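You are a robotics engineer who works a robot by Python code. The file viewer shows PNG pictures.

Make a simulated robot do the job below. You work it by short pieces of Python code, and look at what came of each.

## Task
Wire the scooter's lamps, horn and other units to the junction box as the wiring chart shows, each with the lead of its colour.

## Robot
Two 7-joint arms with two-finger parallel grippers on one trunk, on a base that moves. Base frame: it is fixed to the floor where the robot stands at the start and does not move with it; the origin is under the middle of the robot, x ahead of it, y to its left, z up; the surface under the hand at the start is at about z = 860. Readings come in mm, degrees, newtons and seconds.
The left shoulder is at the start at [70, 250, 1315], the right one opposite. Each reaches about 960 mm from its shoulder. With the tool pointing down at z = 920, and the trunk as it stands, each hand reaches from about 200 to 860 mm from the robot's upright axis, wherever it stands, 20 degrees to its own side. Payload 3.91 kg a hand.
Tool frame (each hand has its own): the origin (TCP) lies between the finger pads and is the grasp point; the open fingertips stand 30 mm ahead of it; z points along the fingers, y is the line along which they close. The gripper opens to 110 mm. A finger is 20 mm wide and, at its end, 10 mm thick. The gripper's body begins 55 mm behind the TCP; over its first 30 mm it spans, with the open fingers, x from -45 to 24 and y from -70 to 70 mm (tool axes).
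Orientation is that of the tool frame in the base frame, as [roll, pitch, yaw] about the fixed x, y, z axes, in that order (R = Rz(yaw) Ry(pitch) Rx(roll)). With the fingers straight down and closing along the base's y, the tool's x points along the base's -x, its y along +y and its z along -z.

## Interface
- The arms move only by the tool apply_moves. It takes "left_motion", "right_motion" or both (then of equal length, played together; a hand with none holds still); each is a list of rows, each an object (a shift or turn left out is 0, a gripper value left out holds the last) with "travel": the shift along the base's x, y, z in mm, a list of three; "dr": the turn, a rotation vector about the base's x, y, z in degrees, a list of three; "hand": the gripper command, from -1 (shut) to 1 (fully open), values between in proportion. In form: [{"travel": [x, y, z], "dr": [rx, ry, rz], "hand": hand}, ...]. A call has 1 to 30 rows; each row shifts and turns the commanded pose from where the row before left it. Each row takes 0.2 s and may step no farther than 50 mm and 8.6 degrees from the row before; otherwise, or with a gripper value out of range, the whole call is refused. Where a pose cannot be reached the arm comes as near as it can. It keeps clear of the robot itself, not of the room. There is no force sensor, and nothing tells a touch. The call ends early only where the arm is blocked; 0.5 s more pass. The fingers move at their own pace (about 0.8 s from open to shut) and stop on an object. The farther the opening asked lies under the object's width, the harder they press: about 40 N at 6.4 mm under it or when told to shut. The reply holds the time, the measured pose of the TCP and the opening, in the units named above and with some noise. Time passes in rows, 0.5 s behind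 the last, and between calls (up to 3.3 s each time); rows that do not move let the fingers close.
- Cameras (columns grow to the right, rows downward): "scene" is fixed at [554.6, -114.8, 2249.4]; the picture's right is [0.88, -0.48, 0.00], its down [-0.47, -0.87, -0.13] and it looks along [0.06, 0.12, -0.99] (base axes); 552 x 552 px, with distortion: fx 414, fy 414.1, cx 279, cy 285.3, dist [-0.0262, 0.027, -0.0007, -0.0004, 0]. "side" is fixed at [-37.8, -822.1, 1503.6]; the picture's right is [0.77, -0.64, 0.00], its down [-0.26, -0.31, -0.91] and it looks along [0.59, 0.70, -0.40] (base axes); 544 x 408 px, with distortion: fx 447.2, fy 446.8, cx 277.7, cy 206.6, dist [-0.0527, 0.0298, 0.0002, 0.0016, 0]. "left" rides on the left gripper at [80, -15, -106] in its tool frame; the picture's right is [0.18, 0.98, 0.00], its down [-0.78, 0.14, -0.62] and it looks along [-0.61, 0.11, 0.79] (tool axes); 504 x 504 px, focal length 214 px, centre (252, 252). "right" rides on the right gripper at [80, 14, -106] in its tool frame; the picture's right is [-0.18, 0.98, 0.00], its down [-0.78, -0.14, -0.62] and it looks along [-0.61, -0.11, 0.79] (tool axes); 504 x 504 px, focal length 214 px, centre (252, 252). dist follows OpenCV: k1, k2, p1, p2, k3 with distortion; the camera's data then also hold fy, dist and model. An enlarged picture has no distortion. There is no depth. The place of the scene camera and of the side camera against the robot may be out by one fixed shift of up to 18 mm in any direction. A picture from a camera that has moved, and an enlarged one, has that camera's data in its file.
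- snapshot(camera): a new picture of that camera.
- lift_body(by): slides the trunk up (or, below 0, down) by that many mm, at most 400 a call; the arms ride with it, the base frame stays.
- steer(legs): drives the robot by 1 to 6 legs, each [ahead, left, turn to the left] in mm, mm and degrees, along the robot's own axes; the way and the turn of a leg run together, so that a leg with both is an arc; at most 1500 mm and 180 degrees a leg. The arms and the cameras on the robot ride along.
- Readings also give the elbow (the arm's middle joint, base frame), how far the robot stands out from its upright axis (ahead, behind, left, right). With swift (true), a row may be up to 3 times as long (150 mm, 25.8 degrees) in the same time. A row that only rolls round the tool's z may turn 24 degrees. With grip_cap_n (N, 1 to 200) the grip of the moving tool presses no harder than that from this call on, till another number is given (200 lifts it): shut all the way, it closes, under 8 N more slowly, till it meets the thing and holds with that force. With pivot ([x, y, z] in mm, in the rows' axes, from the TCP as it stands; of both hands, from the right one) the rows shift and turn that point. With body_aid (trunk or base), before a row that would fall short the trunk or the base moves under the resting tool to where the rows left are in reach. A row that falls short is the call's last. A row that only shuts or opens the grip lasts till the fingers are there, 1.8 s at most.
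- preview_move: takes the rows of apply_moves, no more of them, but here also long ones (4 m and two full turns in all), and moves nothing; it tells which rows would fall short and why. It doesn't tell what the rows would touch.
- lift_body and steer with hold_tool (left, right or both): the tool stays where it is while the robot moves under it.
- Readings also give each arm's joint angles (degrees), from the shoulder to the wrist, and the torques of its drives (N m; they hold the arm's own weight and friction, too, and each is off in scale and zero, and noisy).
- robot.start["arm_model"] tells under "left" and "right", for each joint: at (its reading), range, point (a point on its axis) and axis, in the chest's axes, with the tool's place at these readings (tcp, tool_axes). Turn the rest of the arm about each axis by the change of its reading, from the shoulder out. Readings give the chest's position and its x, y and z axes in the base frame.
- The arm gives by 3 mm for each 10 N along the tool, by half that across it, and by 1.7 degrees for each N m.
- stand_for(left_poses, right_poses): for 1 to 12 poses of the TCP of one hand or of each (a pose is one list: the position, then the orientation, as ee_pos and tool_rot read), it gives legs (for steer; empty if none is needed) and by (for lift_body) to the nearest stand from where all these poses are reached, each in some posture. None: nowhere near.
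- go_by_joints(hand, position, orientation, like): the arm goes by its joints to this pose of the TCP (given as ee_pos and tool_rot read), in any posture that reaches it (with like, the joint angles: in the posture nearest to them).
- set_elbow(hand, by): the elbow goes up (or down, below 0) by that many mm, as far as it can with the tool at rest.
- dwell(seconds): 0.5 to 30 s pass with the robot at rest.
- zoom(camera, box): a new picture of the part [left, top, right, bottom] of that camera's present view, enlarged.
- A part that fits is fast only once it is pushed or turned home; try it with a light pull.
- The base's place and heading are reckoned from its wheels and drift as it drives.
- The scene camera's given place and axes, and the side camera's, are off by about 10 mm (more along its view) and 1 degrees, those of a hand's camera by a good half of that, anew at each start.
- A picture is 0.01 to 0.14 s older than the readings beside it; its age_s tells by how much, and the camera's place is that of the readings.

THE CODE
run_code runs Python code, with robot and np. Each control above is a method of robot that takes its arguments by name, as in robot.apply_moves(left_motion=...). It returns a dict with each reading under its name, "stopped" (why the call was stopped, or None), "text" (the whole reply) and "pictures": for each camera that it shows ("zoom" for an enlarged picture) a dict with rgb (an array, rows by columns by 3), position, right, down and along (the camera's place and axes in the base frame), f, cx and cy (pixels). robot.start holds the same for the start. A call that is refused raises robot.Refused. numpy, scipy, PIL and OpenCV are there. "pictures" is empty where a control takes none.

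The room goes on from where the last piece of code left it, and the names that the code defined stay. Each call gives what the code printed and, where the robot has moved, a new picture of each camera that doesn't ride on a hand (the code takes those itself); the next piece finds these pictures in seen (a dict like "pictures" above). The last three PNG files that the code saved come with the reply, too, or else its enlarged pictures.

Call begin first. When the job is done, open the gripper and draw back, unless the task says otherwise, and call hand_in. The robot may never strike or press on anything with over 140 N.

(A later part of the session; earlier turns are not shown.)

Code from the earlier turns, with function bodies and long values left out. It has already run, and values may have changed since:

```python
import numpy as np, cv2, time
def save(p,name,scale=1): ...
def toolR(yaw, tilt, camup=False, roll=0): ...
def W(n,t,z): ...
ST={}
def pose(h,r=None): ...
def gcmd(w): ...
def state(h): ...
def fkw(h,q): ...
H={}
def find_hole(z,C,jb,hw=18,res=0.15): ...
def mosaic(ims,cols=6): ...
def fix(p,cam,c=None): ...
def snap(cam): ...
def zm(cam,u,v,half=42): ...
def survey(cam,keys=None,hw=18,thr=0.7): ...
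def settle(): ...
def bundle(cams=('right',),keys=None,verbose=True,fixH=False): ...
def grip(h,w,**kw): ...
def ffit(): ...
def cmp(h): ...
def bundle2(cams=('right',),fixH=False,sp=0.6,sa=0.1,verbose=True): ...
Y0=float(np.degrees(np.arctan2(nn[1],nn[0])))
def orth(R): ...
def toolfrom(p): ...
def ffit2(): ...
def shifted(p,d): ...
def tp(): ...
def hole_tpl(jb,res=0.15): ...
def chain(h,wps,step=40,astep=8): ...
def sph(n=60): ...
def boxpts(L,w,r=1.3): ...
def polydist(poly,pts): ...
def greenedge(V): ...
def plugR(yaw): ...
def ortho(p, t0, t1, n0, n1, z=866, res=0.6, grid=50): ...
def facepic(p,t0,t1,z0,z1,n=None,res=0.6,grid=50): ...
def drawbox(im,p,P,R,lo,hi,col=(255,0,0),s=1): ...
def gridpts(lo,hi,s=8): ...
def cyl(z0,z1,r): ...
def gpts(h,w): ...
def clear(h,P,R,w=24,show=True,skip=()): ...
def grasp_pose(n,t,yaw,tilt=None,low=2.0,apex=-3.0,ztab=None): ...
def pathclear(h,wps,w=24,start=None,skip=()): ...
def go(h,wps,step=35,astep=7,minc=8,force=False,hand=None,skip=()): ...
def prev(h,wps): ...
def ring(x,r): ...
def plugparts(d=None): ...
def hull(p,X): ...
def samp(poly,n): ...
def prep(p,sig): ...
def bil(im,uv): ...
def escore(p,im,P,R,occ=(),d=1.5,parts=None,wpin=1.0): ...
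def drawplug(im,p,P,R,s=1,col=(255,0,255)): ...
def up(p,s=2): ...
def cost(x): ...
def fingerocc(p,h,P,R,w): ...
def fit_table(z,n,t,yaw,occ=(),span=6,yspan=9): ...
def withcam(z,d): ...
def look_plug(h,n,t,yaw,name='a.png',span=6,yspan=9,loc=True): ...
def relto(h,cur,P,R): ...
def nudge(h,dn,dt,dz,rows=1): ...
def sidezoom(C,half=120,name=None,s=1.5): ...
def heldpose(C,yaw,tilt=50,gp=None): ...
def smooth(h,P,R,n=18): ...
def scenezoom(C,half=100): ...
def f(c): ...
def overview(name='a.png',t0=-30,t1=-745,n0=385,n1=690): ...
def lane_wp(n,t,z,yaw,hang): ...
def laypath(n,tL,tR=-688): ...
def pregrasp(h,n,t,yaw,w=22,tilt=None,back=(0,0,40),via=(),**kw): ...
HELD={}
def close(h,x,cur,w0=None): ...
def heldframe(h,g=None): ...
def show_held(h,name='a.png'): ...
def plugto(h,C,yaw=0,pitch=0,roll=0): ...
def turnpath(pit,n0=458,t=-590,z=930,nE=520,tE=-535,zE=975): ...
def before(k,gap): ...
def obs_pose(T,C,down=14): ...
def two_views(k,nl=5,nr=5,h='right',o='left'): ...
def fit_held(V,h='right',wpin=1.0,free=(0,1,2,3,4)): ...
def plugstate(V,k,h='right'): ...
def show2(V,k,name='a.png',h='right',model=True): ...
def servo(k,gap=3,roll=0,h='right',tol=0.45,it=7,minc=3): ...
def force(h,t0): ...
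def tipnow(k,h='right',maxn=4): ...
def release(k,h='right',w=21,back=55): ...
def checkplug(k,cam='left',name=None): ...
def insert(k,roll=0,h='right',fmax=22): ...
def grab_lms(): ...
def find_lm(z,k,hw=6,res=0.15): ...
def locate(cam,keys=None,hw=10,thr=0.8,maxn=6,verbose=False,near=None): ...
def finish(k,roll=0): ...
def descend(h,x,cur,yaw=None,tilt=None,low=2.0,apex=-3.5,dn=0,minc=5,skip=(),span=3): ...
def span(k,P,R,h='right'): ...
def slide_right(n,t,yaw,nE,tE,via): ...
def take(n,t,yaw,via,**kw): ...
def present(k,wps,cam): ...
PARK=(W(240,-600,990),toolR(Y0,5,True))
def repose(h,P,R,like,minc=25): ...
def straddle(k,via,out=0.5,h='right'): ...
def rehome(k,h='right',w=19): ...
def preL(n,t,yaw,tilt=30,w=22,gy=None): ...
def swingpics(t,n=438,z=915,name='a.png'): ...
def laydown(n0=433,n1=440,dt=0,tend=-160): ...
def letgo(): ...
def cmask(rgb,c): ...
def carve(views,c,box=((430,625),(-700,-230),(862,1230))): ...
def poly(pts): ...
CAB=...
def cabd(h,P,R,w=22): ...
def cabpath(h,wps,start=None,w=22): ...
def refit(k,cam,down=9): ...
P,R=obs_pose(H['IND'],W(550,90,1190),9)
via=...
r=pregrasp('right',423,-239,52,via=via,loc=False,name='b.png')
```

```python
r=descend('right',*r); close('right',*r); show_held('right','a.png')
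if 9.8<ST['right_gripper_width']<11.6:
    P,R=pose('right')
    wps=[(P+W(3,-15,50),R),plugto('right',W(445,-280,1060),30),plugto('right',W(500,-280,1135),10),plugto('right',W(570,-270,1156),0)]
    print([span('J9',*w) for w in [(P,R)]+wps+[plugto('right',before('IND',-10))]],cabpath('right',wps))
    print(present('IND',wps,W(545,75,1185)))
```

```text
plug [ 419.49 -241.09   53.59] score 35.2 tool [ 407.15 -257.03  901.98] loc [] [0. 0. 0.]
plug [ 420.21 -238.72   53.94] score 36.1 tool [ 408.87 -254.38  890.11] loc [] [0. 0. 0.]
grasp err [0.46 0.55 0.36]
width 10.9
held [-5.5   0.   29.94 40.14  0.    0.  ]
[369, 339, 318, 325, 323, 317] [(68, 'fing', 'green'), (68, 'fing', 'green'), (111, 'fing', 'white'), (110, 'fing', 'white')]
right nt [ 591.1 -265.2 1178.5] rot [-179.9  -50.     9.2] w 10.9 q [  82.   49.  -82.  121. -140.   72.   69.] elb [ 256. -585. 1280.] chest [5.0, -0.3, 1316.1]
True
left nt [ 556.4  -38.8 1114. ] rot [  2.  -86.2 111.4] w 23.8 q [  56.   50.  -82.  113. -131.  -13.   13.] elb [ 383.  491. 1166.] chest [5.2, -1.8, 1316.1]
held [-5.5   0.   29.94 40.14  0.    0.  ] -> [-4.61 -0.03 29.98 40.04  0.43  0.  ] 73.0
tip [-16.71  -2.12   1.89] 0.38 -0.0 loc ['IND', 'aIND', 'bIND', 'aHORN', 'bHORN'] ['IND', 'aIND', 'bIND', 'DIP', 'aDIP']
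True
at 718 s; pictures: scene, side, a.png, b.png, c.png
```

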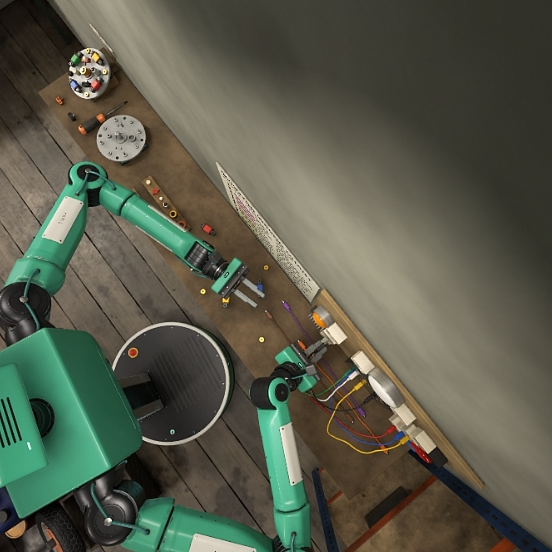

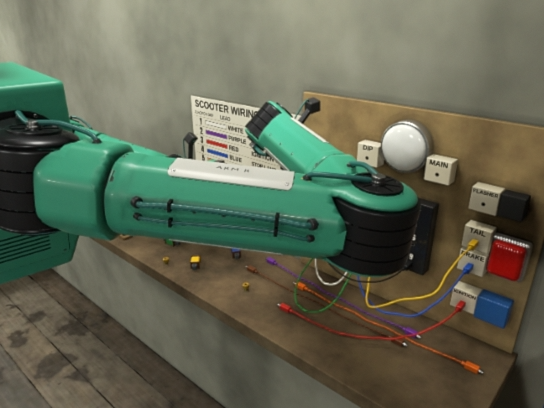

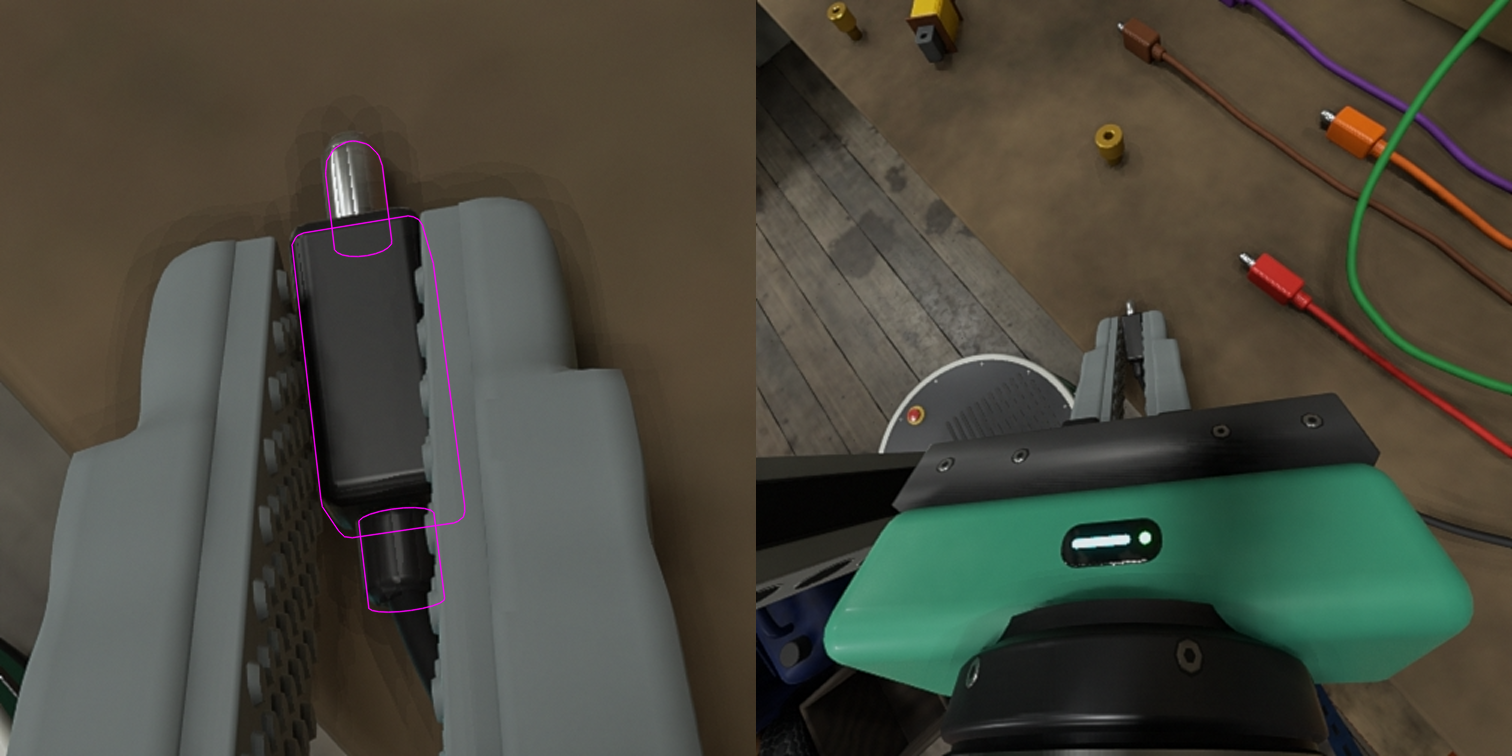

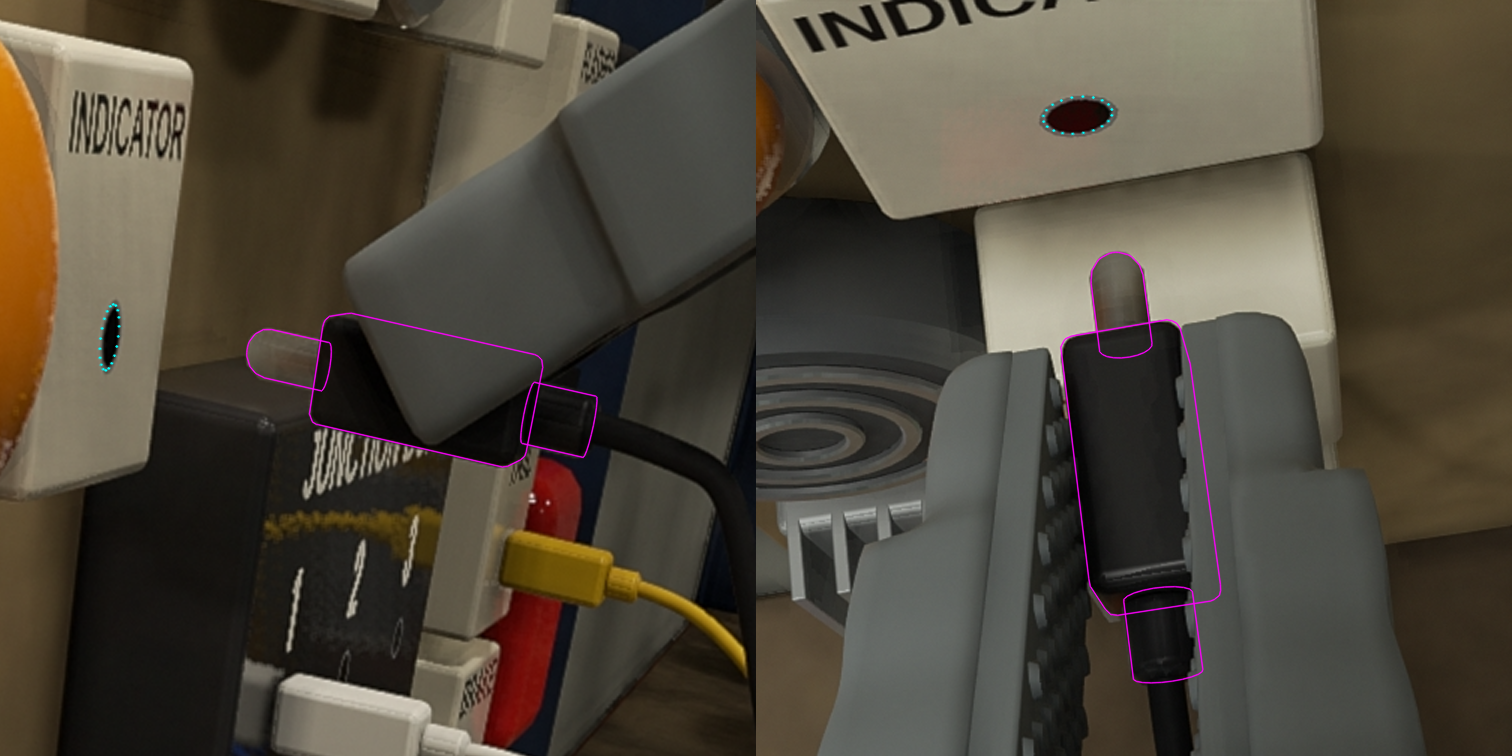

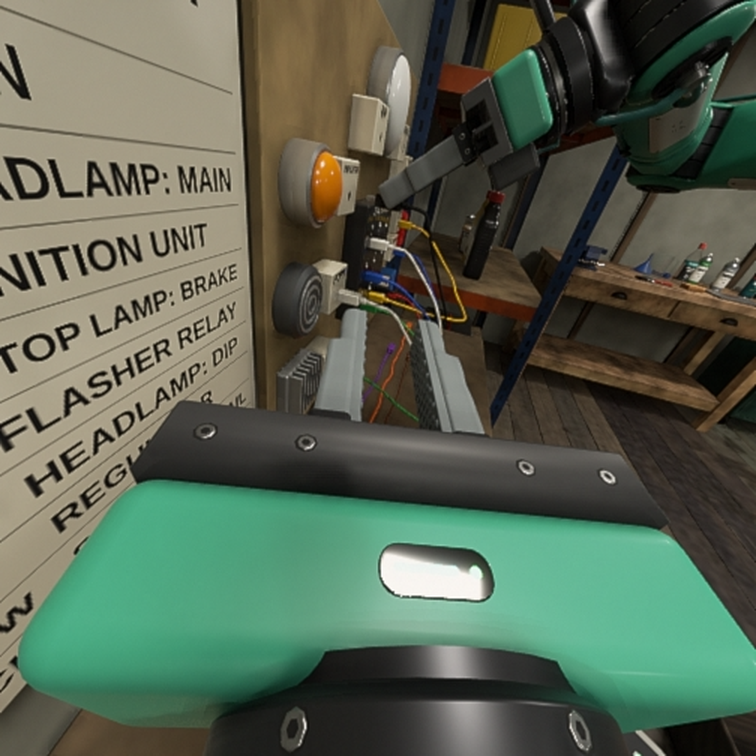

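```python
if finish('IND'):
    print(go('right',[(W(450,-300,1220),toolR(Y0,40,True)),(W(330,-520,1100),toolR(Y0,20,True)),PARK])); overview('c.png')
```

```text
servo [-16.71  -2.11   1.92] 0.38 -0.04 ['IND', 'aIND', 'bIND', 'DIP']
  servo [-4.66  0.45 -1.07] 0.49 0.06 ['IND', 'aIND', 'bIND', 'DIP']
  servo [-4.77  0.38  0.25] 0.5 0.0 ['IND', 'aIND', 'bIND', 'DIP']
  near [-2.3  -0.5   0.25] ['IND', 'aIND', 'bIND', 'DIP']
  near [-0.08  0.4   0.18] ['aIND', 'bIND', 'DIP', 'aDIP']
  push [ 1.52 -0.04  0.12] 0.4 -0.2 F [2.6 1.1 0.1] 4
  push [ 3.13 -0.07  0.1 ] 0.1 -0.4 F [5.  1.9 0.5] 4
  push [ 4.14 -0.06  0.08] 0.2 -0.3 F [ 7.   0.8 -1.1] 4
  push [ 5.3  -0.03  0.15] 0.2 -0.5 F [10.8  1.7 -0.3] 4
  push [ 8.8  -0.03  0.07] 0.2 -0.3 F [ 9.7  2.9 -1.3] 4
  push [ 9.52 -0.01  0.09] 0.2 -0.4 F [12.3  2.4  0.3] 4
  home [ 9.53 -0.    0.08] F [19.4  3.7 -2.1]
  pull [9.53 0.04 0.17] F [-4.1  2.  -0.6] back 10.100000000000001
  rest F [ 2.8  2.4 -0.7]
OK True
tip [ 9.5  -0.    0.07] 0.13 -0.12 loc ['aIND', 'bIND', 'aHORN', 'bHORN', 'DIP'] ['aIND', 'bIND', 'DIP', 'aDIP', 'T0']
err [ 2.5 -0.6 -3.9]
True
at 734 s; pictures: scene, side, a.png, b.png, c.png
```

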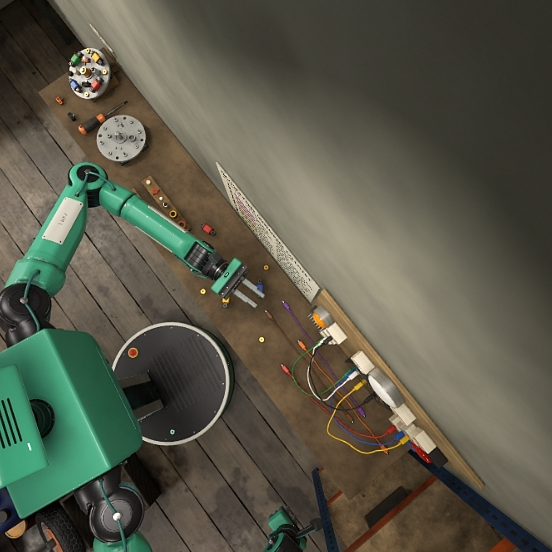

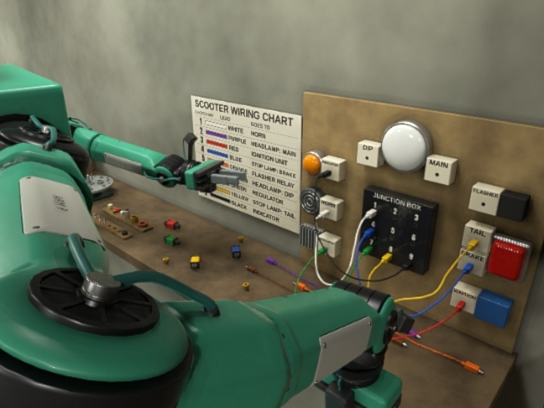

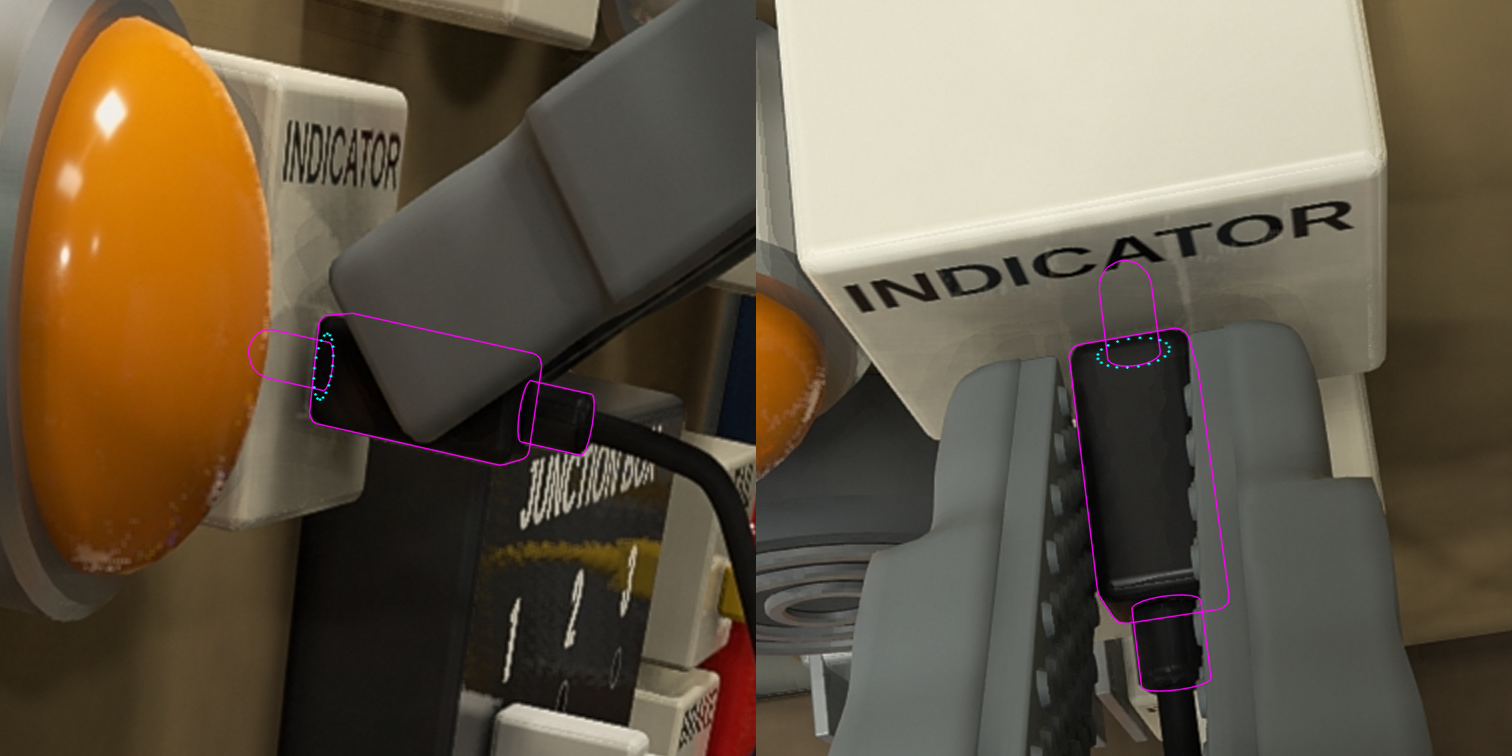

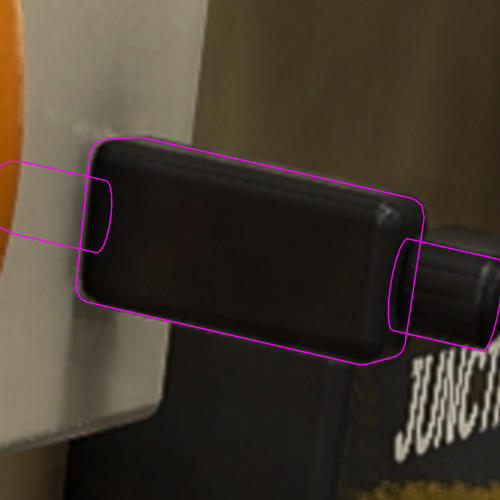

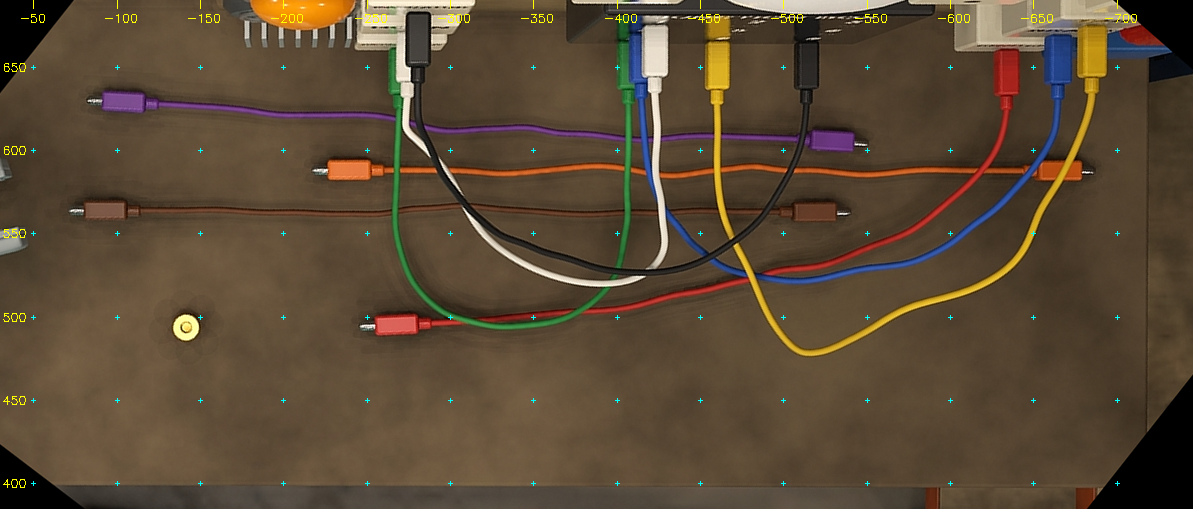

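```python
CAB['black']=poly([(618,-484,1000),(570,-478,1000),(535,-440,1005),(526,-395,1015),(535,-335,1050),(560,-285,1105),(590,-268,1145),(618,-266,1154)])
for tilt in (30,40,45,50):
    for gy in (-90,-78,-68):
        Pg,Rg=grasp_pose(588,-238,gy,tilt,2,-6)
        print(tilt,gy,[min(clear('left',Pg+W(0,10*(d>0),d),Rg,26,False).values()) for d in (0,40,110)],[cabd('left',Pg+W(0,10*(d>0),d),Rg,26) for d in (0,40,110)])
for gy in (90,70,55):
    Pg,Rg=grasp_pose(440,-165,gy,50)
    print(gy); prev('right',[(W(330,-500,1060),toolR(Y0+10,25,True)),(W(400,-330,1040),toolR(Y0+50,45,True)),(Pg+W(0,-8,40),Rg),(Pg,Rg)])
```

```text
30 -90 [(-0.3, 'REG'), (-0.3, 'HORN'), (-0.3, 'HORN')] [(8, 'cam', 'white'), (24, 'cam', 'white'), (9, 'cam', 'black')]
30 -78 [(3.6, 'plugHORN'), (6.0, 'REG'), (5.0, 'HORN')] [(11, 'cam', 'white'), (26, 'cam', 'white'), (10, 'cam', 'black')]
30 -68 [(6.0, 'plugHORN'), (11.7, 'REG'), (7.8, 'IND')] [(11, 'cam', 'white'), (27, 'fing', 'green'), (11, 'cam', 'black')]
40 -90 [(-0.3, 'REG'), (-0.3, 'REG'), (-0.3, 'HORN')] [(32, 'cam', 'white'), (37, 'fing', 'green'), (39, 'cam', 'black')]
40 -78 [(8.2, 'REG'), (8.2, 'REG'), (8.2, 'HORN')] [(37, 'cam', 'white'), (33, 'fing', 'green'), (40, 'cam', 'black')]
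40 -68 [(17.0, 'REG'), (18.2, 'REG'), (18.2, 'HORN')] [(38, 'cam', 'white'), (31, 'fing', 'green'), (40, 'cam', 'black')]
45 -90 [(-0.3, 'REG'), (-0.3, 'REG'), (-0.3, 'HORN')] [(46, 'cam', 'white'), (37, 'fing', 'green'), (45, 'fing', 'green')]
45 -78 [(9.8, 'REG'), (11.3, 'REG'), (11.3, 'HORN')] [(50, 'fing', 'green'), (34, 'fing', 'green'), (48, 'fing', 'green')]
45 -68 [(20.1, 'REG'), (24.0, 'REG'), (24.0, 'HORN')] [(46, 'fing', 'green'), (31, 'fing', 'green'), (48, 'fing', 'green')]
50 -90 [(-0.3, 'REG'), (1.3, 'REG'), (1.3, 'HORN')] [(57, 'fing', 'green'), (37, 'fing', 'green'), (46, 'fing', 'green')]
50 -78 [(11.6, 'REG'), (16.9, 'REG'), (16.9, 'HORN')] [(53, 'fing', 'green'), (34, 'fing', 'green'), (50, 'fing', 'green')]
50 -68 [(16.4, 'spacer'), (30.2, 'REG'), (30.2, 'HORN')] [(49, 'fing', 'green'), (31, 'fing', 'green'), (48, 'fing', 'green')]
90
70
55
at 734 s; pictures: scene, side
```

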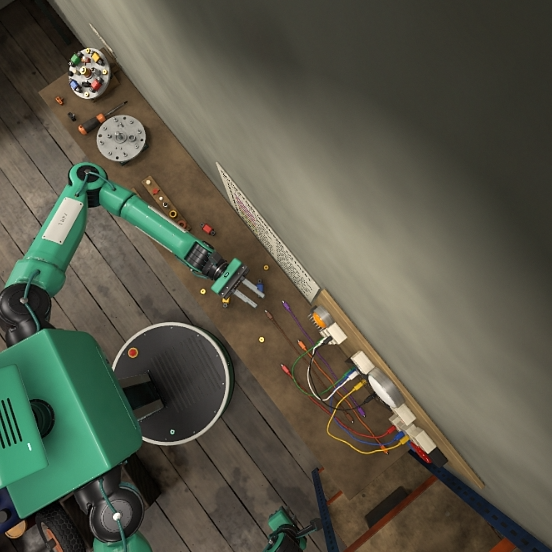

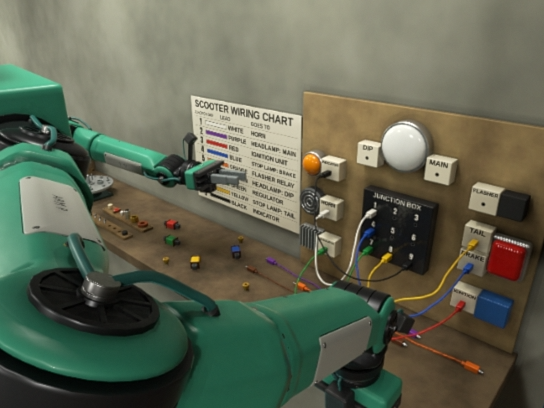

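```python
for gy in (90,65):
    Pg,Rg=grasp_pose(440,-165,gy,50)
    print(gy,prev('right',[(W(330,-500,1060),toolR(Y0+10,25,True)),(W(400,-330,1040),toolR(Y0+50,45,True)),(Pg+W(0,-8,40),Rg),(Pg,Rg)])[:300])
print(repose('left',W(510,110,1100),toolR(Y0-88,40,True),[55,62,-70,120,-75,45,-15]))
Pg,Rg=grasp_pose(588,-238,-70,40,3.5,-6)
wps=[(Pg+W(-30,70,110),Rg),(Pg+W(-3,8,40),Rg)]; print(cabpath('left',wps))
if go('left',wps,hand=gcmd(24)):
    state('left'); r=look_plug('left',588,-238,90,loc=False)
```

```text
90 every row is in reach
65 every row is in reach
repose [ 62.  65. -69. 123. -84.  56. -28.] 0.1 21 (77.2, 'wall')
left nt [ 510.8  109.7 1101. ] rot [179.7 -39.9 -78.8] w 23.8 q [ 62.  65. -69. 124. -84.  56. -28.] elb [ 331.  560. 1237.] chest [2.9, -0.2, 1314.2]
True
[(97, 'fing', 'green'), (29, 'fing', 'green')]
left nt [ 577.1 -214.5  932. ] rot [-179.6  -40.1  -61.3] w 23.8 q [  56.   14.  -80.   87. -131.   49.   12.] elb [ 445.  263. 1099.] chest [3.4, -3.0, 1313.9]
plug [ 586.59 -238.32   88.8 ] score 42.7 tool [ 576.1  -213.94  931.95] loc [] [0. 0. 0.]
at 739 s; pictures: scene, side, a.png
```

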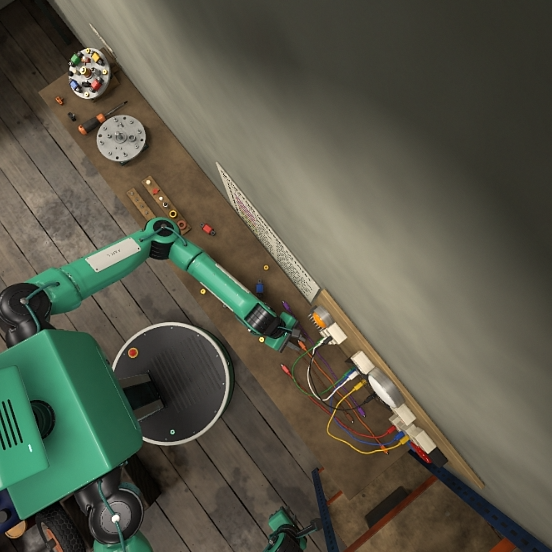

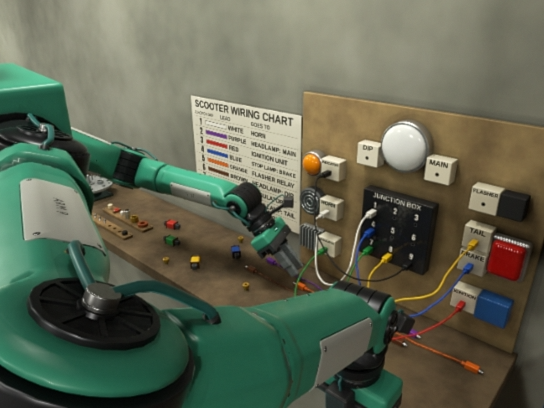

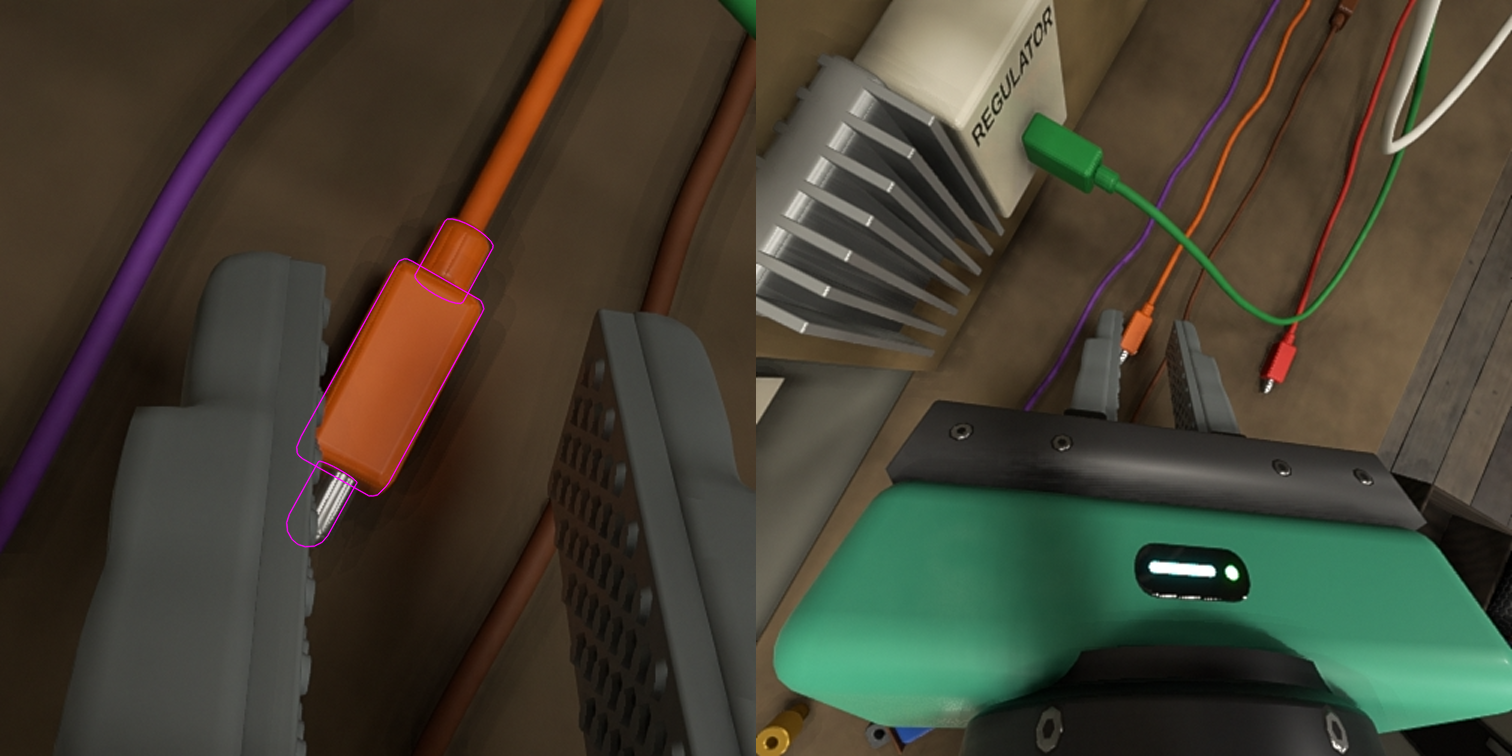

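```python
r=descend('left',*r,yaw=-73,tilt=40,low=3.2,apex=-3); close('left',*r); show_held('left','b.png')
```

```text
plug [ 586.1  -238.61   89.  ] score 61.8 tool [ 583.65 -224.42  908.27] loc [] [0. 0. 0.]
plug [ 585.75 -238.08   88.97] score 52.7 tool [ 580.64 -222.88  892.01] loc [] [0. 0. 0.]
plug [ 585.47 -239.93   89.29] score 57.2 tool [ 581.44 -226.75  893.41] loc [] [0. 0. 0.]
grasp err [ 0.25 -0.81 -0.  ]
width 10.6
held [-6.66  0.   29.4  50.04  0.    0.  ]
at 743 s; pictures: scene, side, a.png, b.png
```

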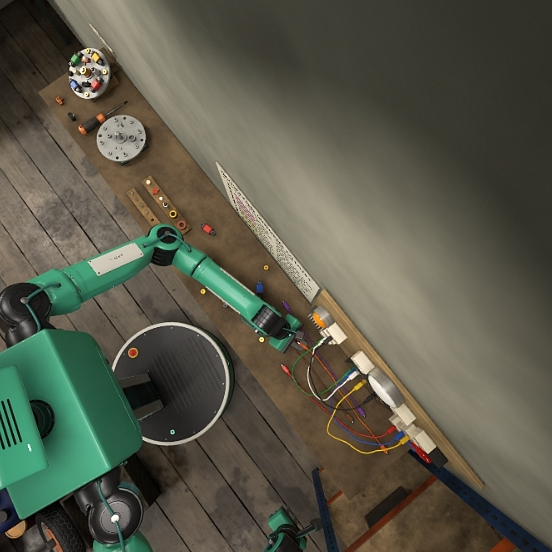

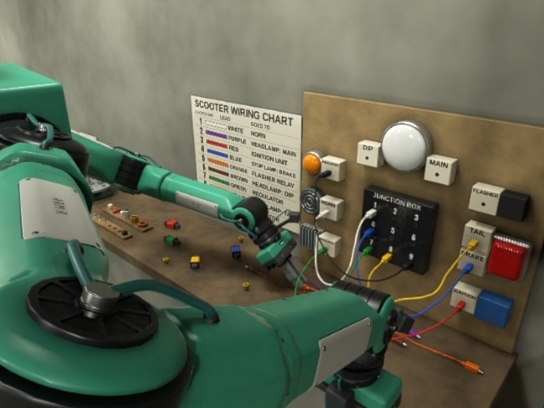

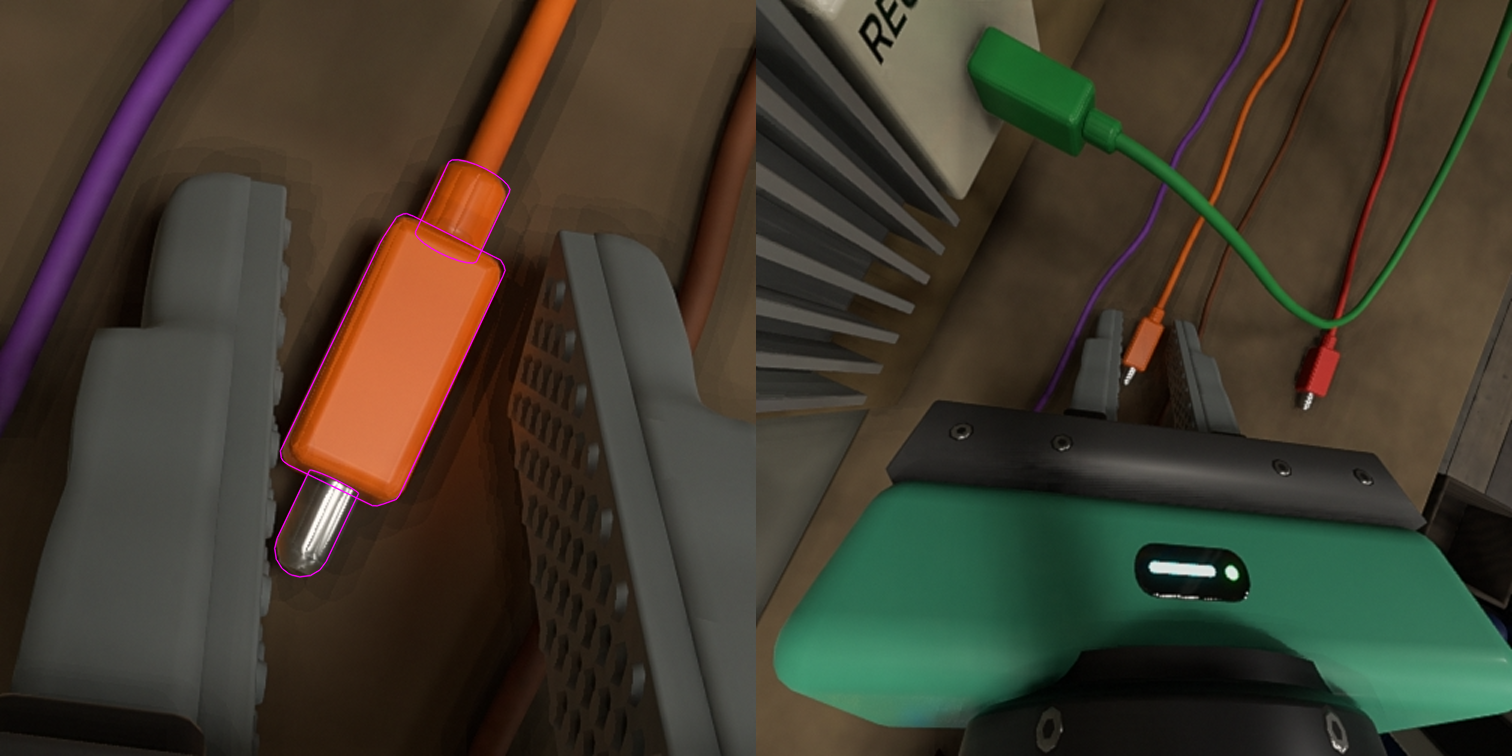

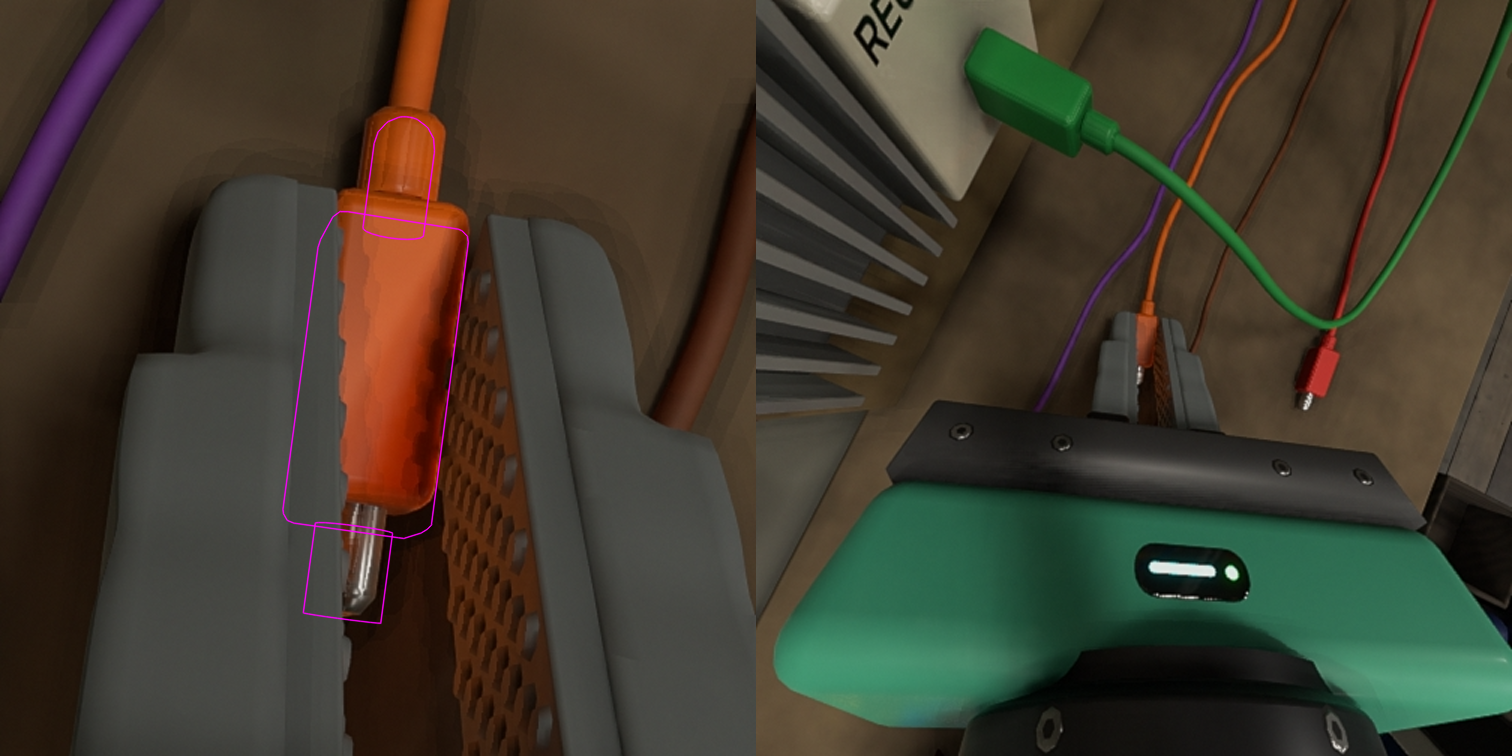

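```python
g,Rp=heldframe('left'); HELD['left'][:3]=g+Rp[:,0]*2
wps=[plugto('left',W(585,-220,885),-75),plugto('left',W(584,-160,925),-80),plugto('left',W(584,-60,975),-88),plugto('left',W(584,20,1000),-90)]
print(go('left',wps,step=14)); overview('a.png'); save(snap('left'),'b.png',1.5)
```

```text
True
at 749 s; pictures: scene, side, a.png, b.png
```

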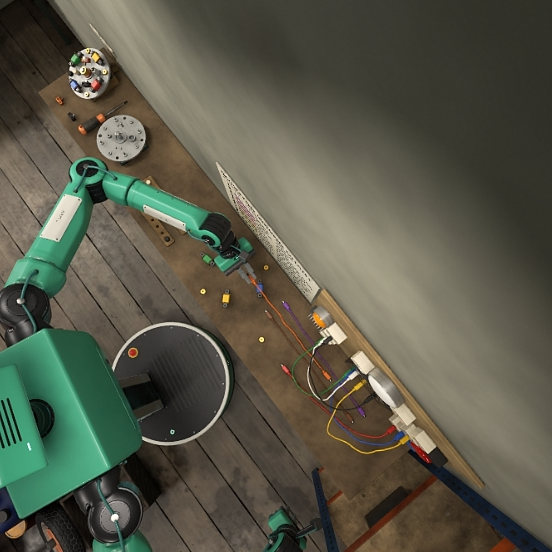

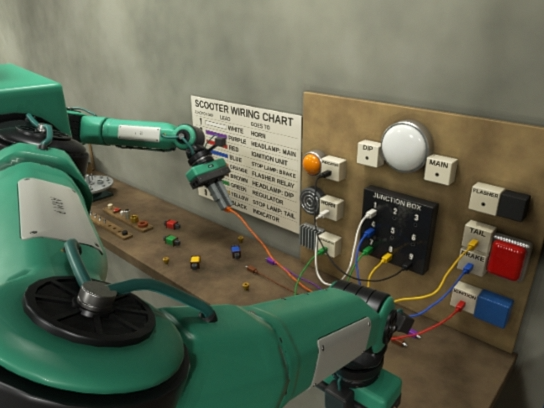

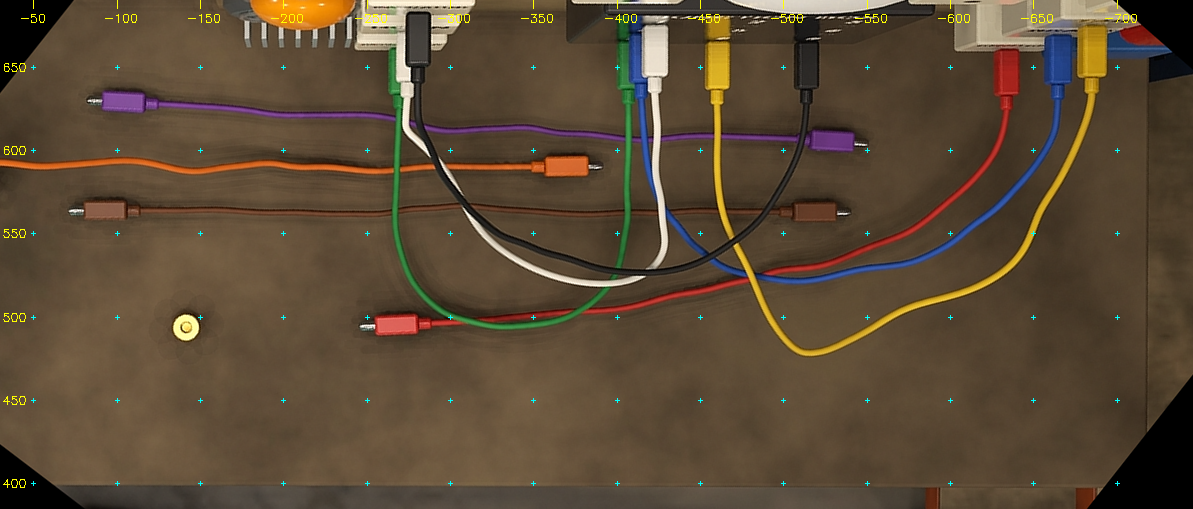

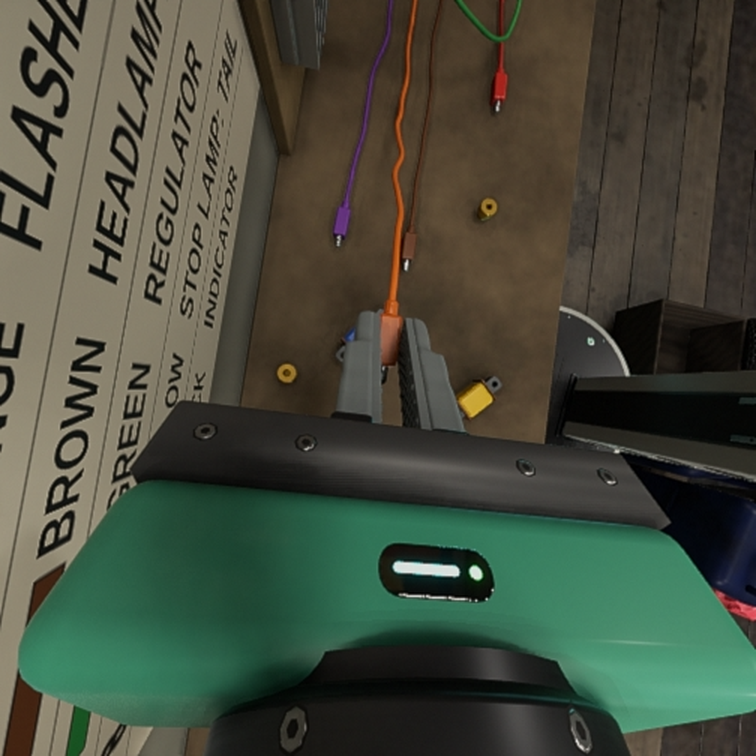

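```python
wps=[plugto('left',W(584,90,1050),-90,-3),plugto('left',W(584,140,1100),-90,-5)]
print(go('left',wps,step=14)); overview('b.png')
path=[(583,65,1170,0),(582,-25,1222,6),(581,-105,1245,12),(581,-152,1250,15)]
print(go('left',[plugto('left',W(n,t,z),-90,p) for n,t,z,p in path],step=25))
print(smooth('left',*plugto('left',W(581,-155,1285),-90,15),n=14))
print(smooth('left',*plugto('left',W(581,-155,1335),-90,15),n=12))
robot.dwell(seconds=3); sidezoom(W(540,-200,1050),130,'a.png')
```

```text
True
True
True
True
at 765 s; pictures: scene, side, b.png, a.png
```

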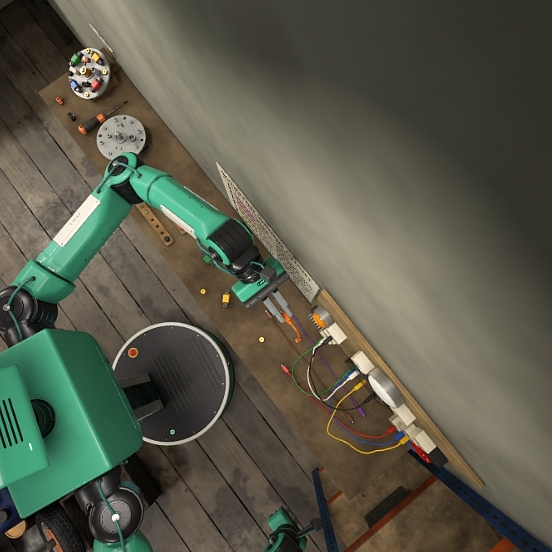

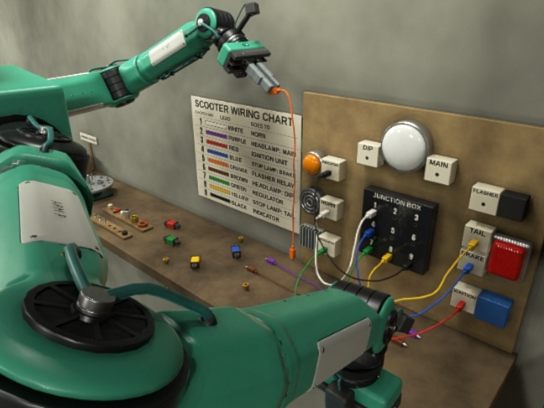

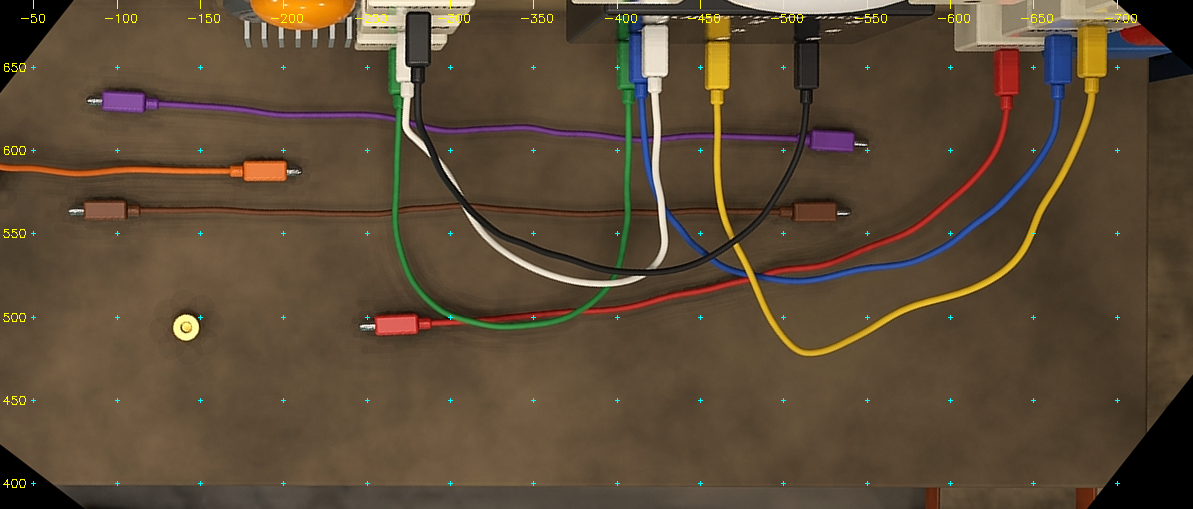

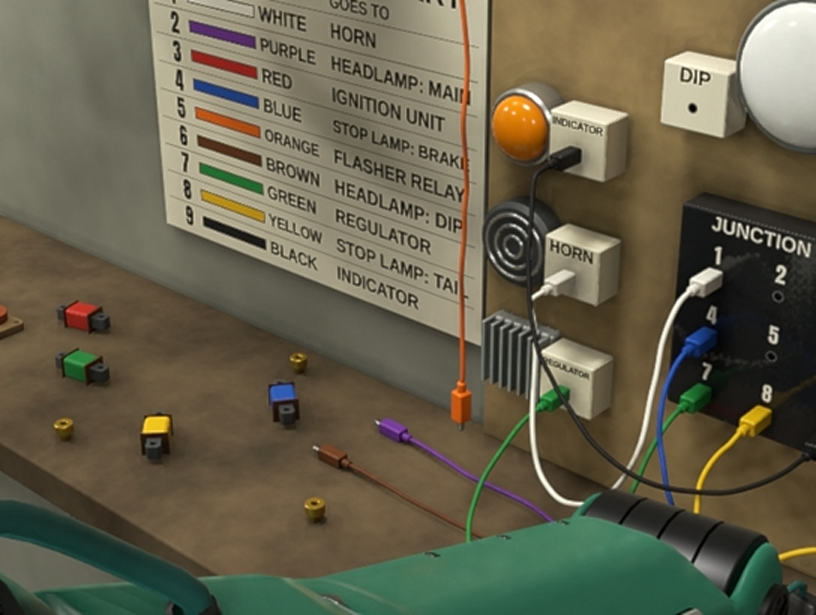

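```python
print(smooth('left',*plugto('left',W(432,-160,1335),-90,18),n=20))
print(smooth('left',*plugto('left',W(432,-350,1335),-90,28),n=22))
for tE in (-555,-575,-595,-615):
    for pit in (35,45):
        print(tE,pit,prev('left',[plugto('left',W(433,tE,1315),-90,pit),plugto('left',W(433,tE,1256),-90,pit),plugto('left',W(433,tE+40,1228),-90,pit-7),plugto('left',W(433,tE+115,1170),-90,22),plugto('left',W(433,tE+205,1090),-90,10),plugto('left',W(433,tE+285,1000),-90,3)])[:90])
```

```text
True
True
-555 35 every row is in reach
-555 45 every row is in reach
-575 35 every row is in reach
-575 45 every row is in reach
-595 35 left hand would fall short: row 1, 2 (row 1: joint 2 at its end (1 is at the shoulder); sh
-595 45 left hand would fall short: row 1, 2 (row 1: joint 2 at its end (1 is at the shoulder); sh
-615 35 left hand would fall short: row 1, 2, 3 (row 1: joint 2 at its end (1 is at the shoulder);
-615 45 left hand would fall short: row 1, 2 (row 1: joint 2 at its end (1 is at the shoulder); sh
at 776 s; pictures: scene, side
```

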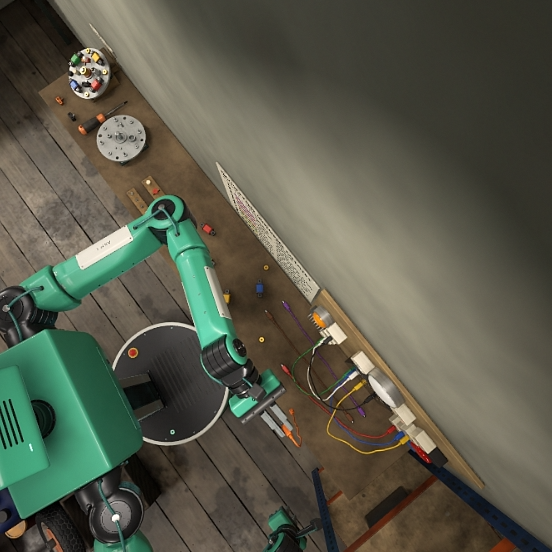

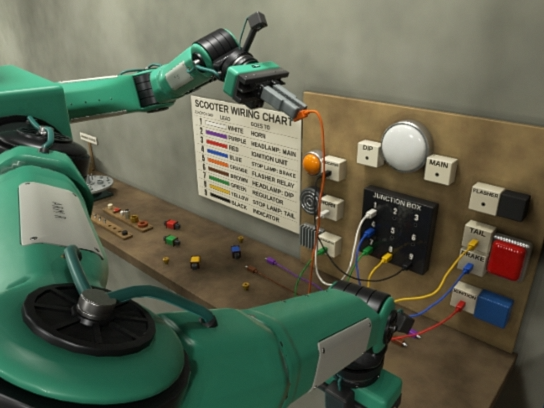

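```python
print(smooth('left',*plugto('left',W(431,-572,1315),-90,35),n=22)); robot.dwell(seconds=6); state('left'); swingpics(-620)
```

```text
True
left nt [ 428.6 -542.4 1326.6] rot [179.4 -75.1 -80.1] w 10.6 q [  86.  -23.  -74.   65. -111.   29.   10.] elb [ 437.    6. 1295.] chest [3.5, -2.9, 1318.9]
at 791 s; pictures: scene, side, a.png
```

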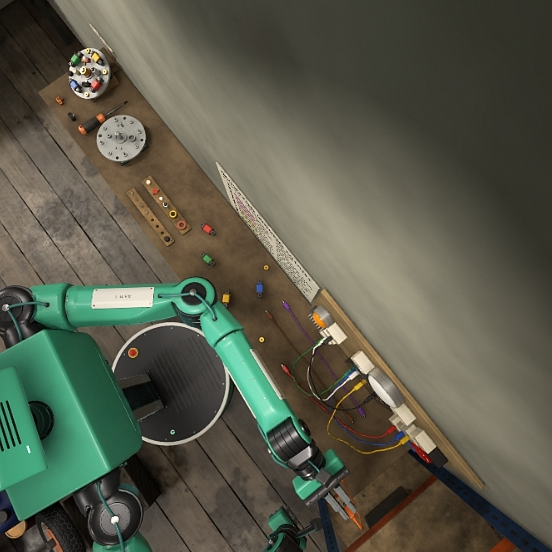

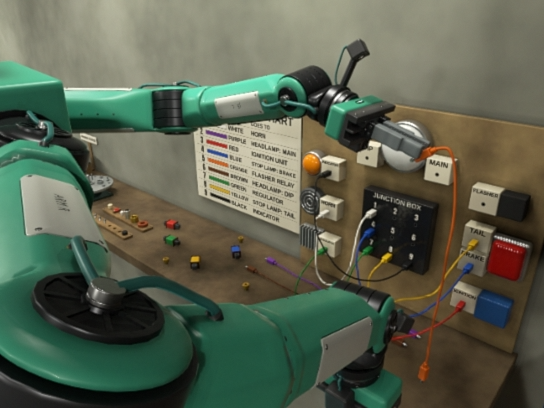

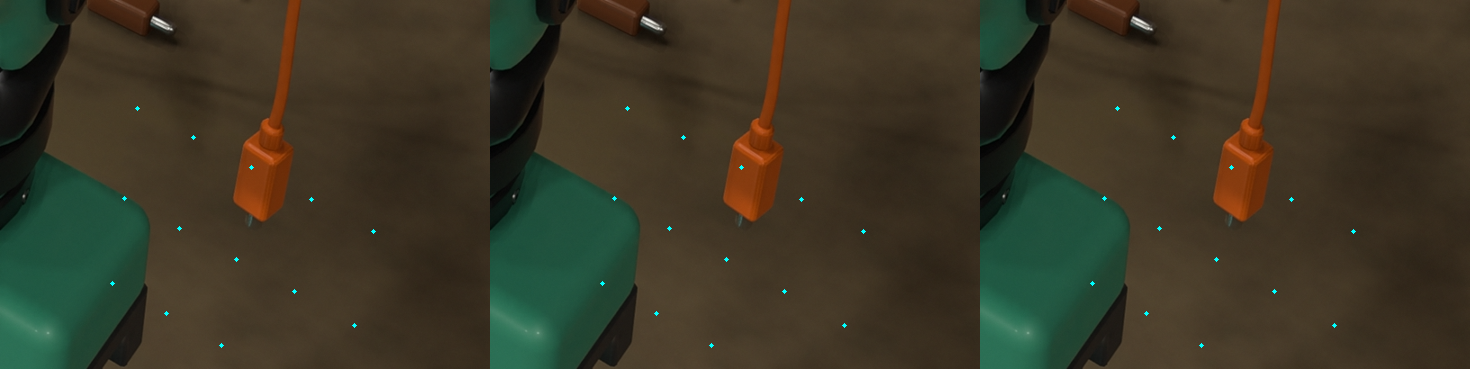

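```python
if laydown(n0=433,n1=440,dt=-17,tend=-163):
    letgo(); P,R=obs_pose(H['J5'],W(545,90,1140),9); print(go('left',[(P,R)]))
overview('a.png')
```

```text
[ 437.86 -179.73  872.34]
True
True
err [-4.5 -1.   0.1]
True
at 807 s; pictures: scene, side, a.png
```

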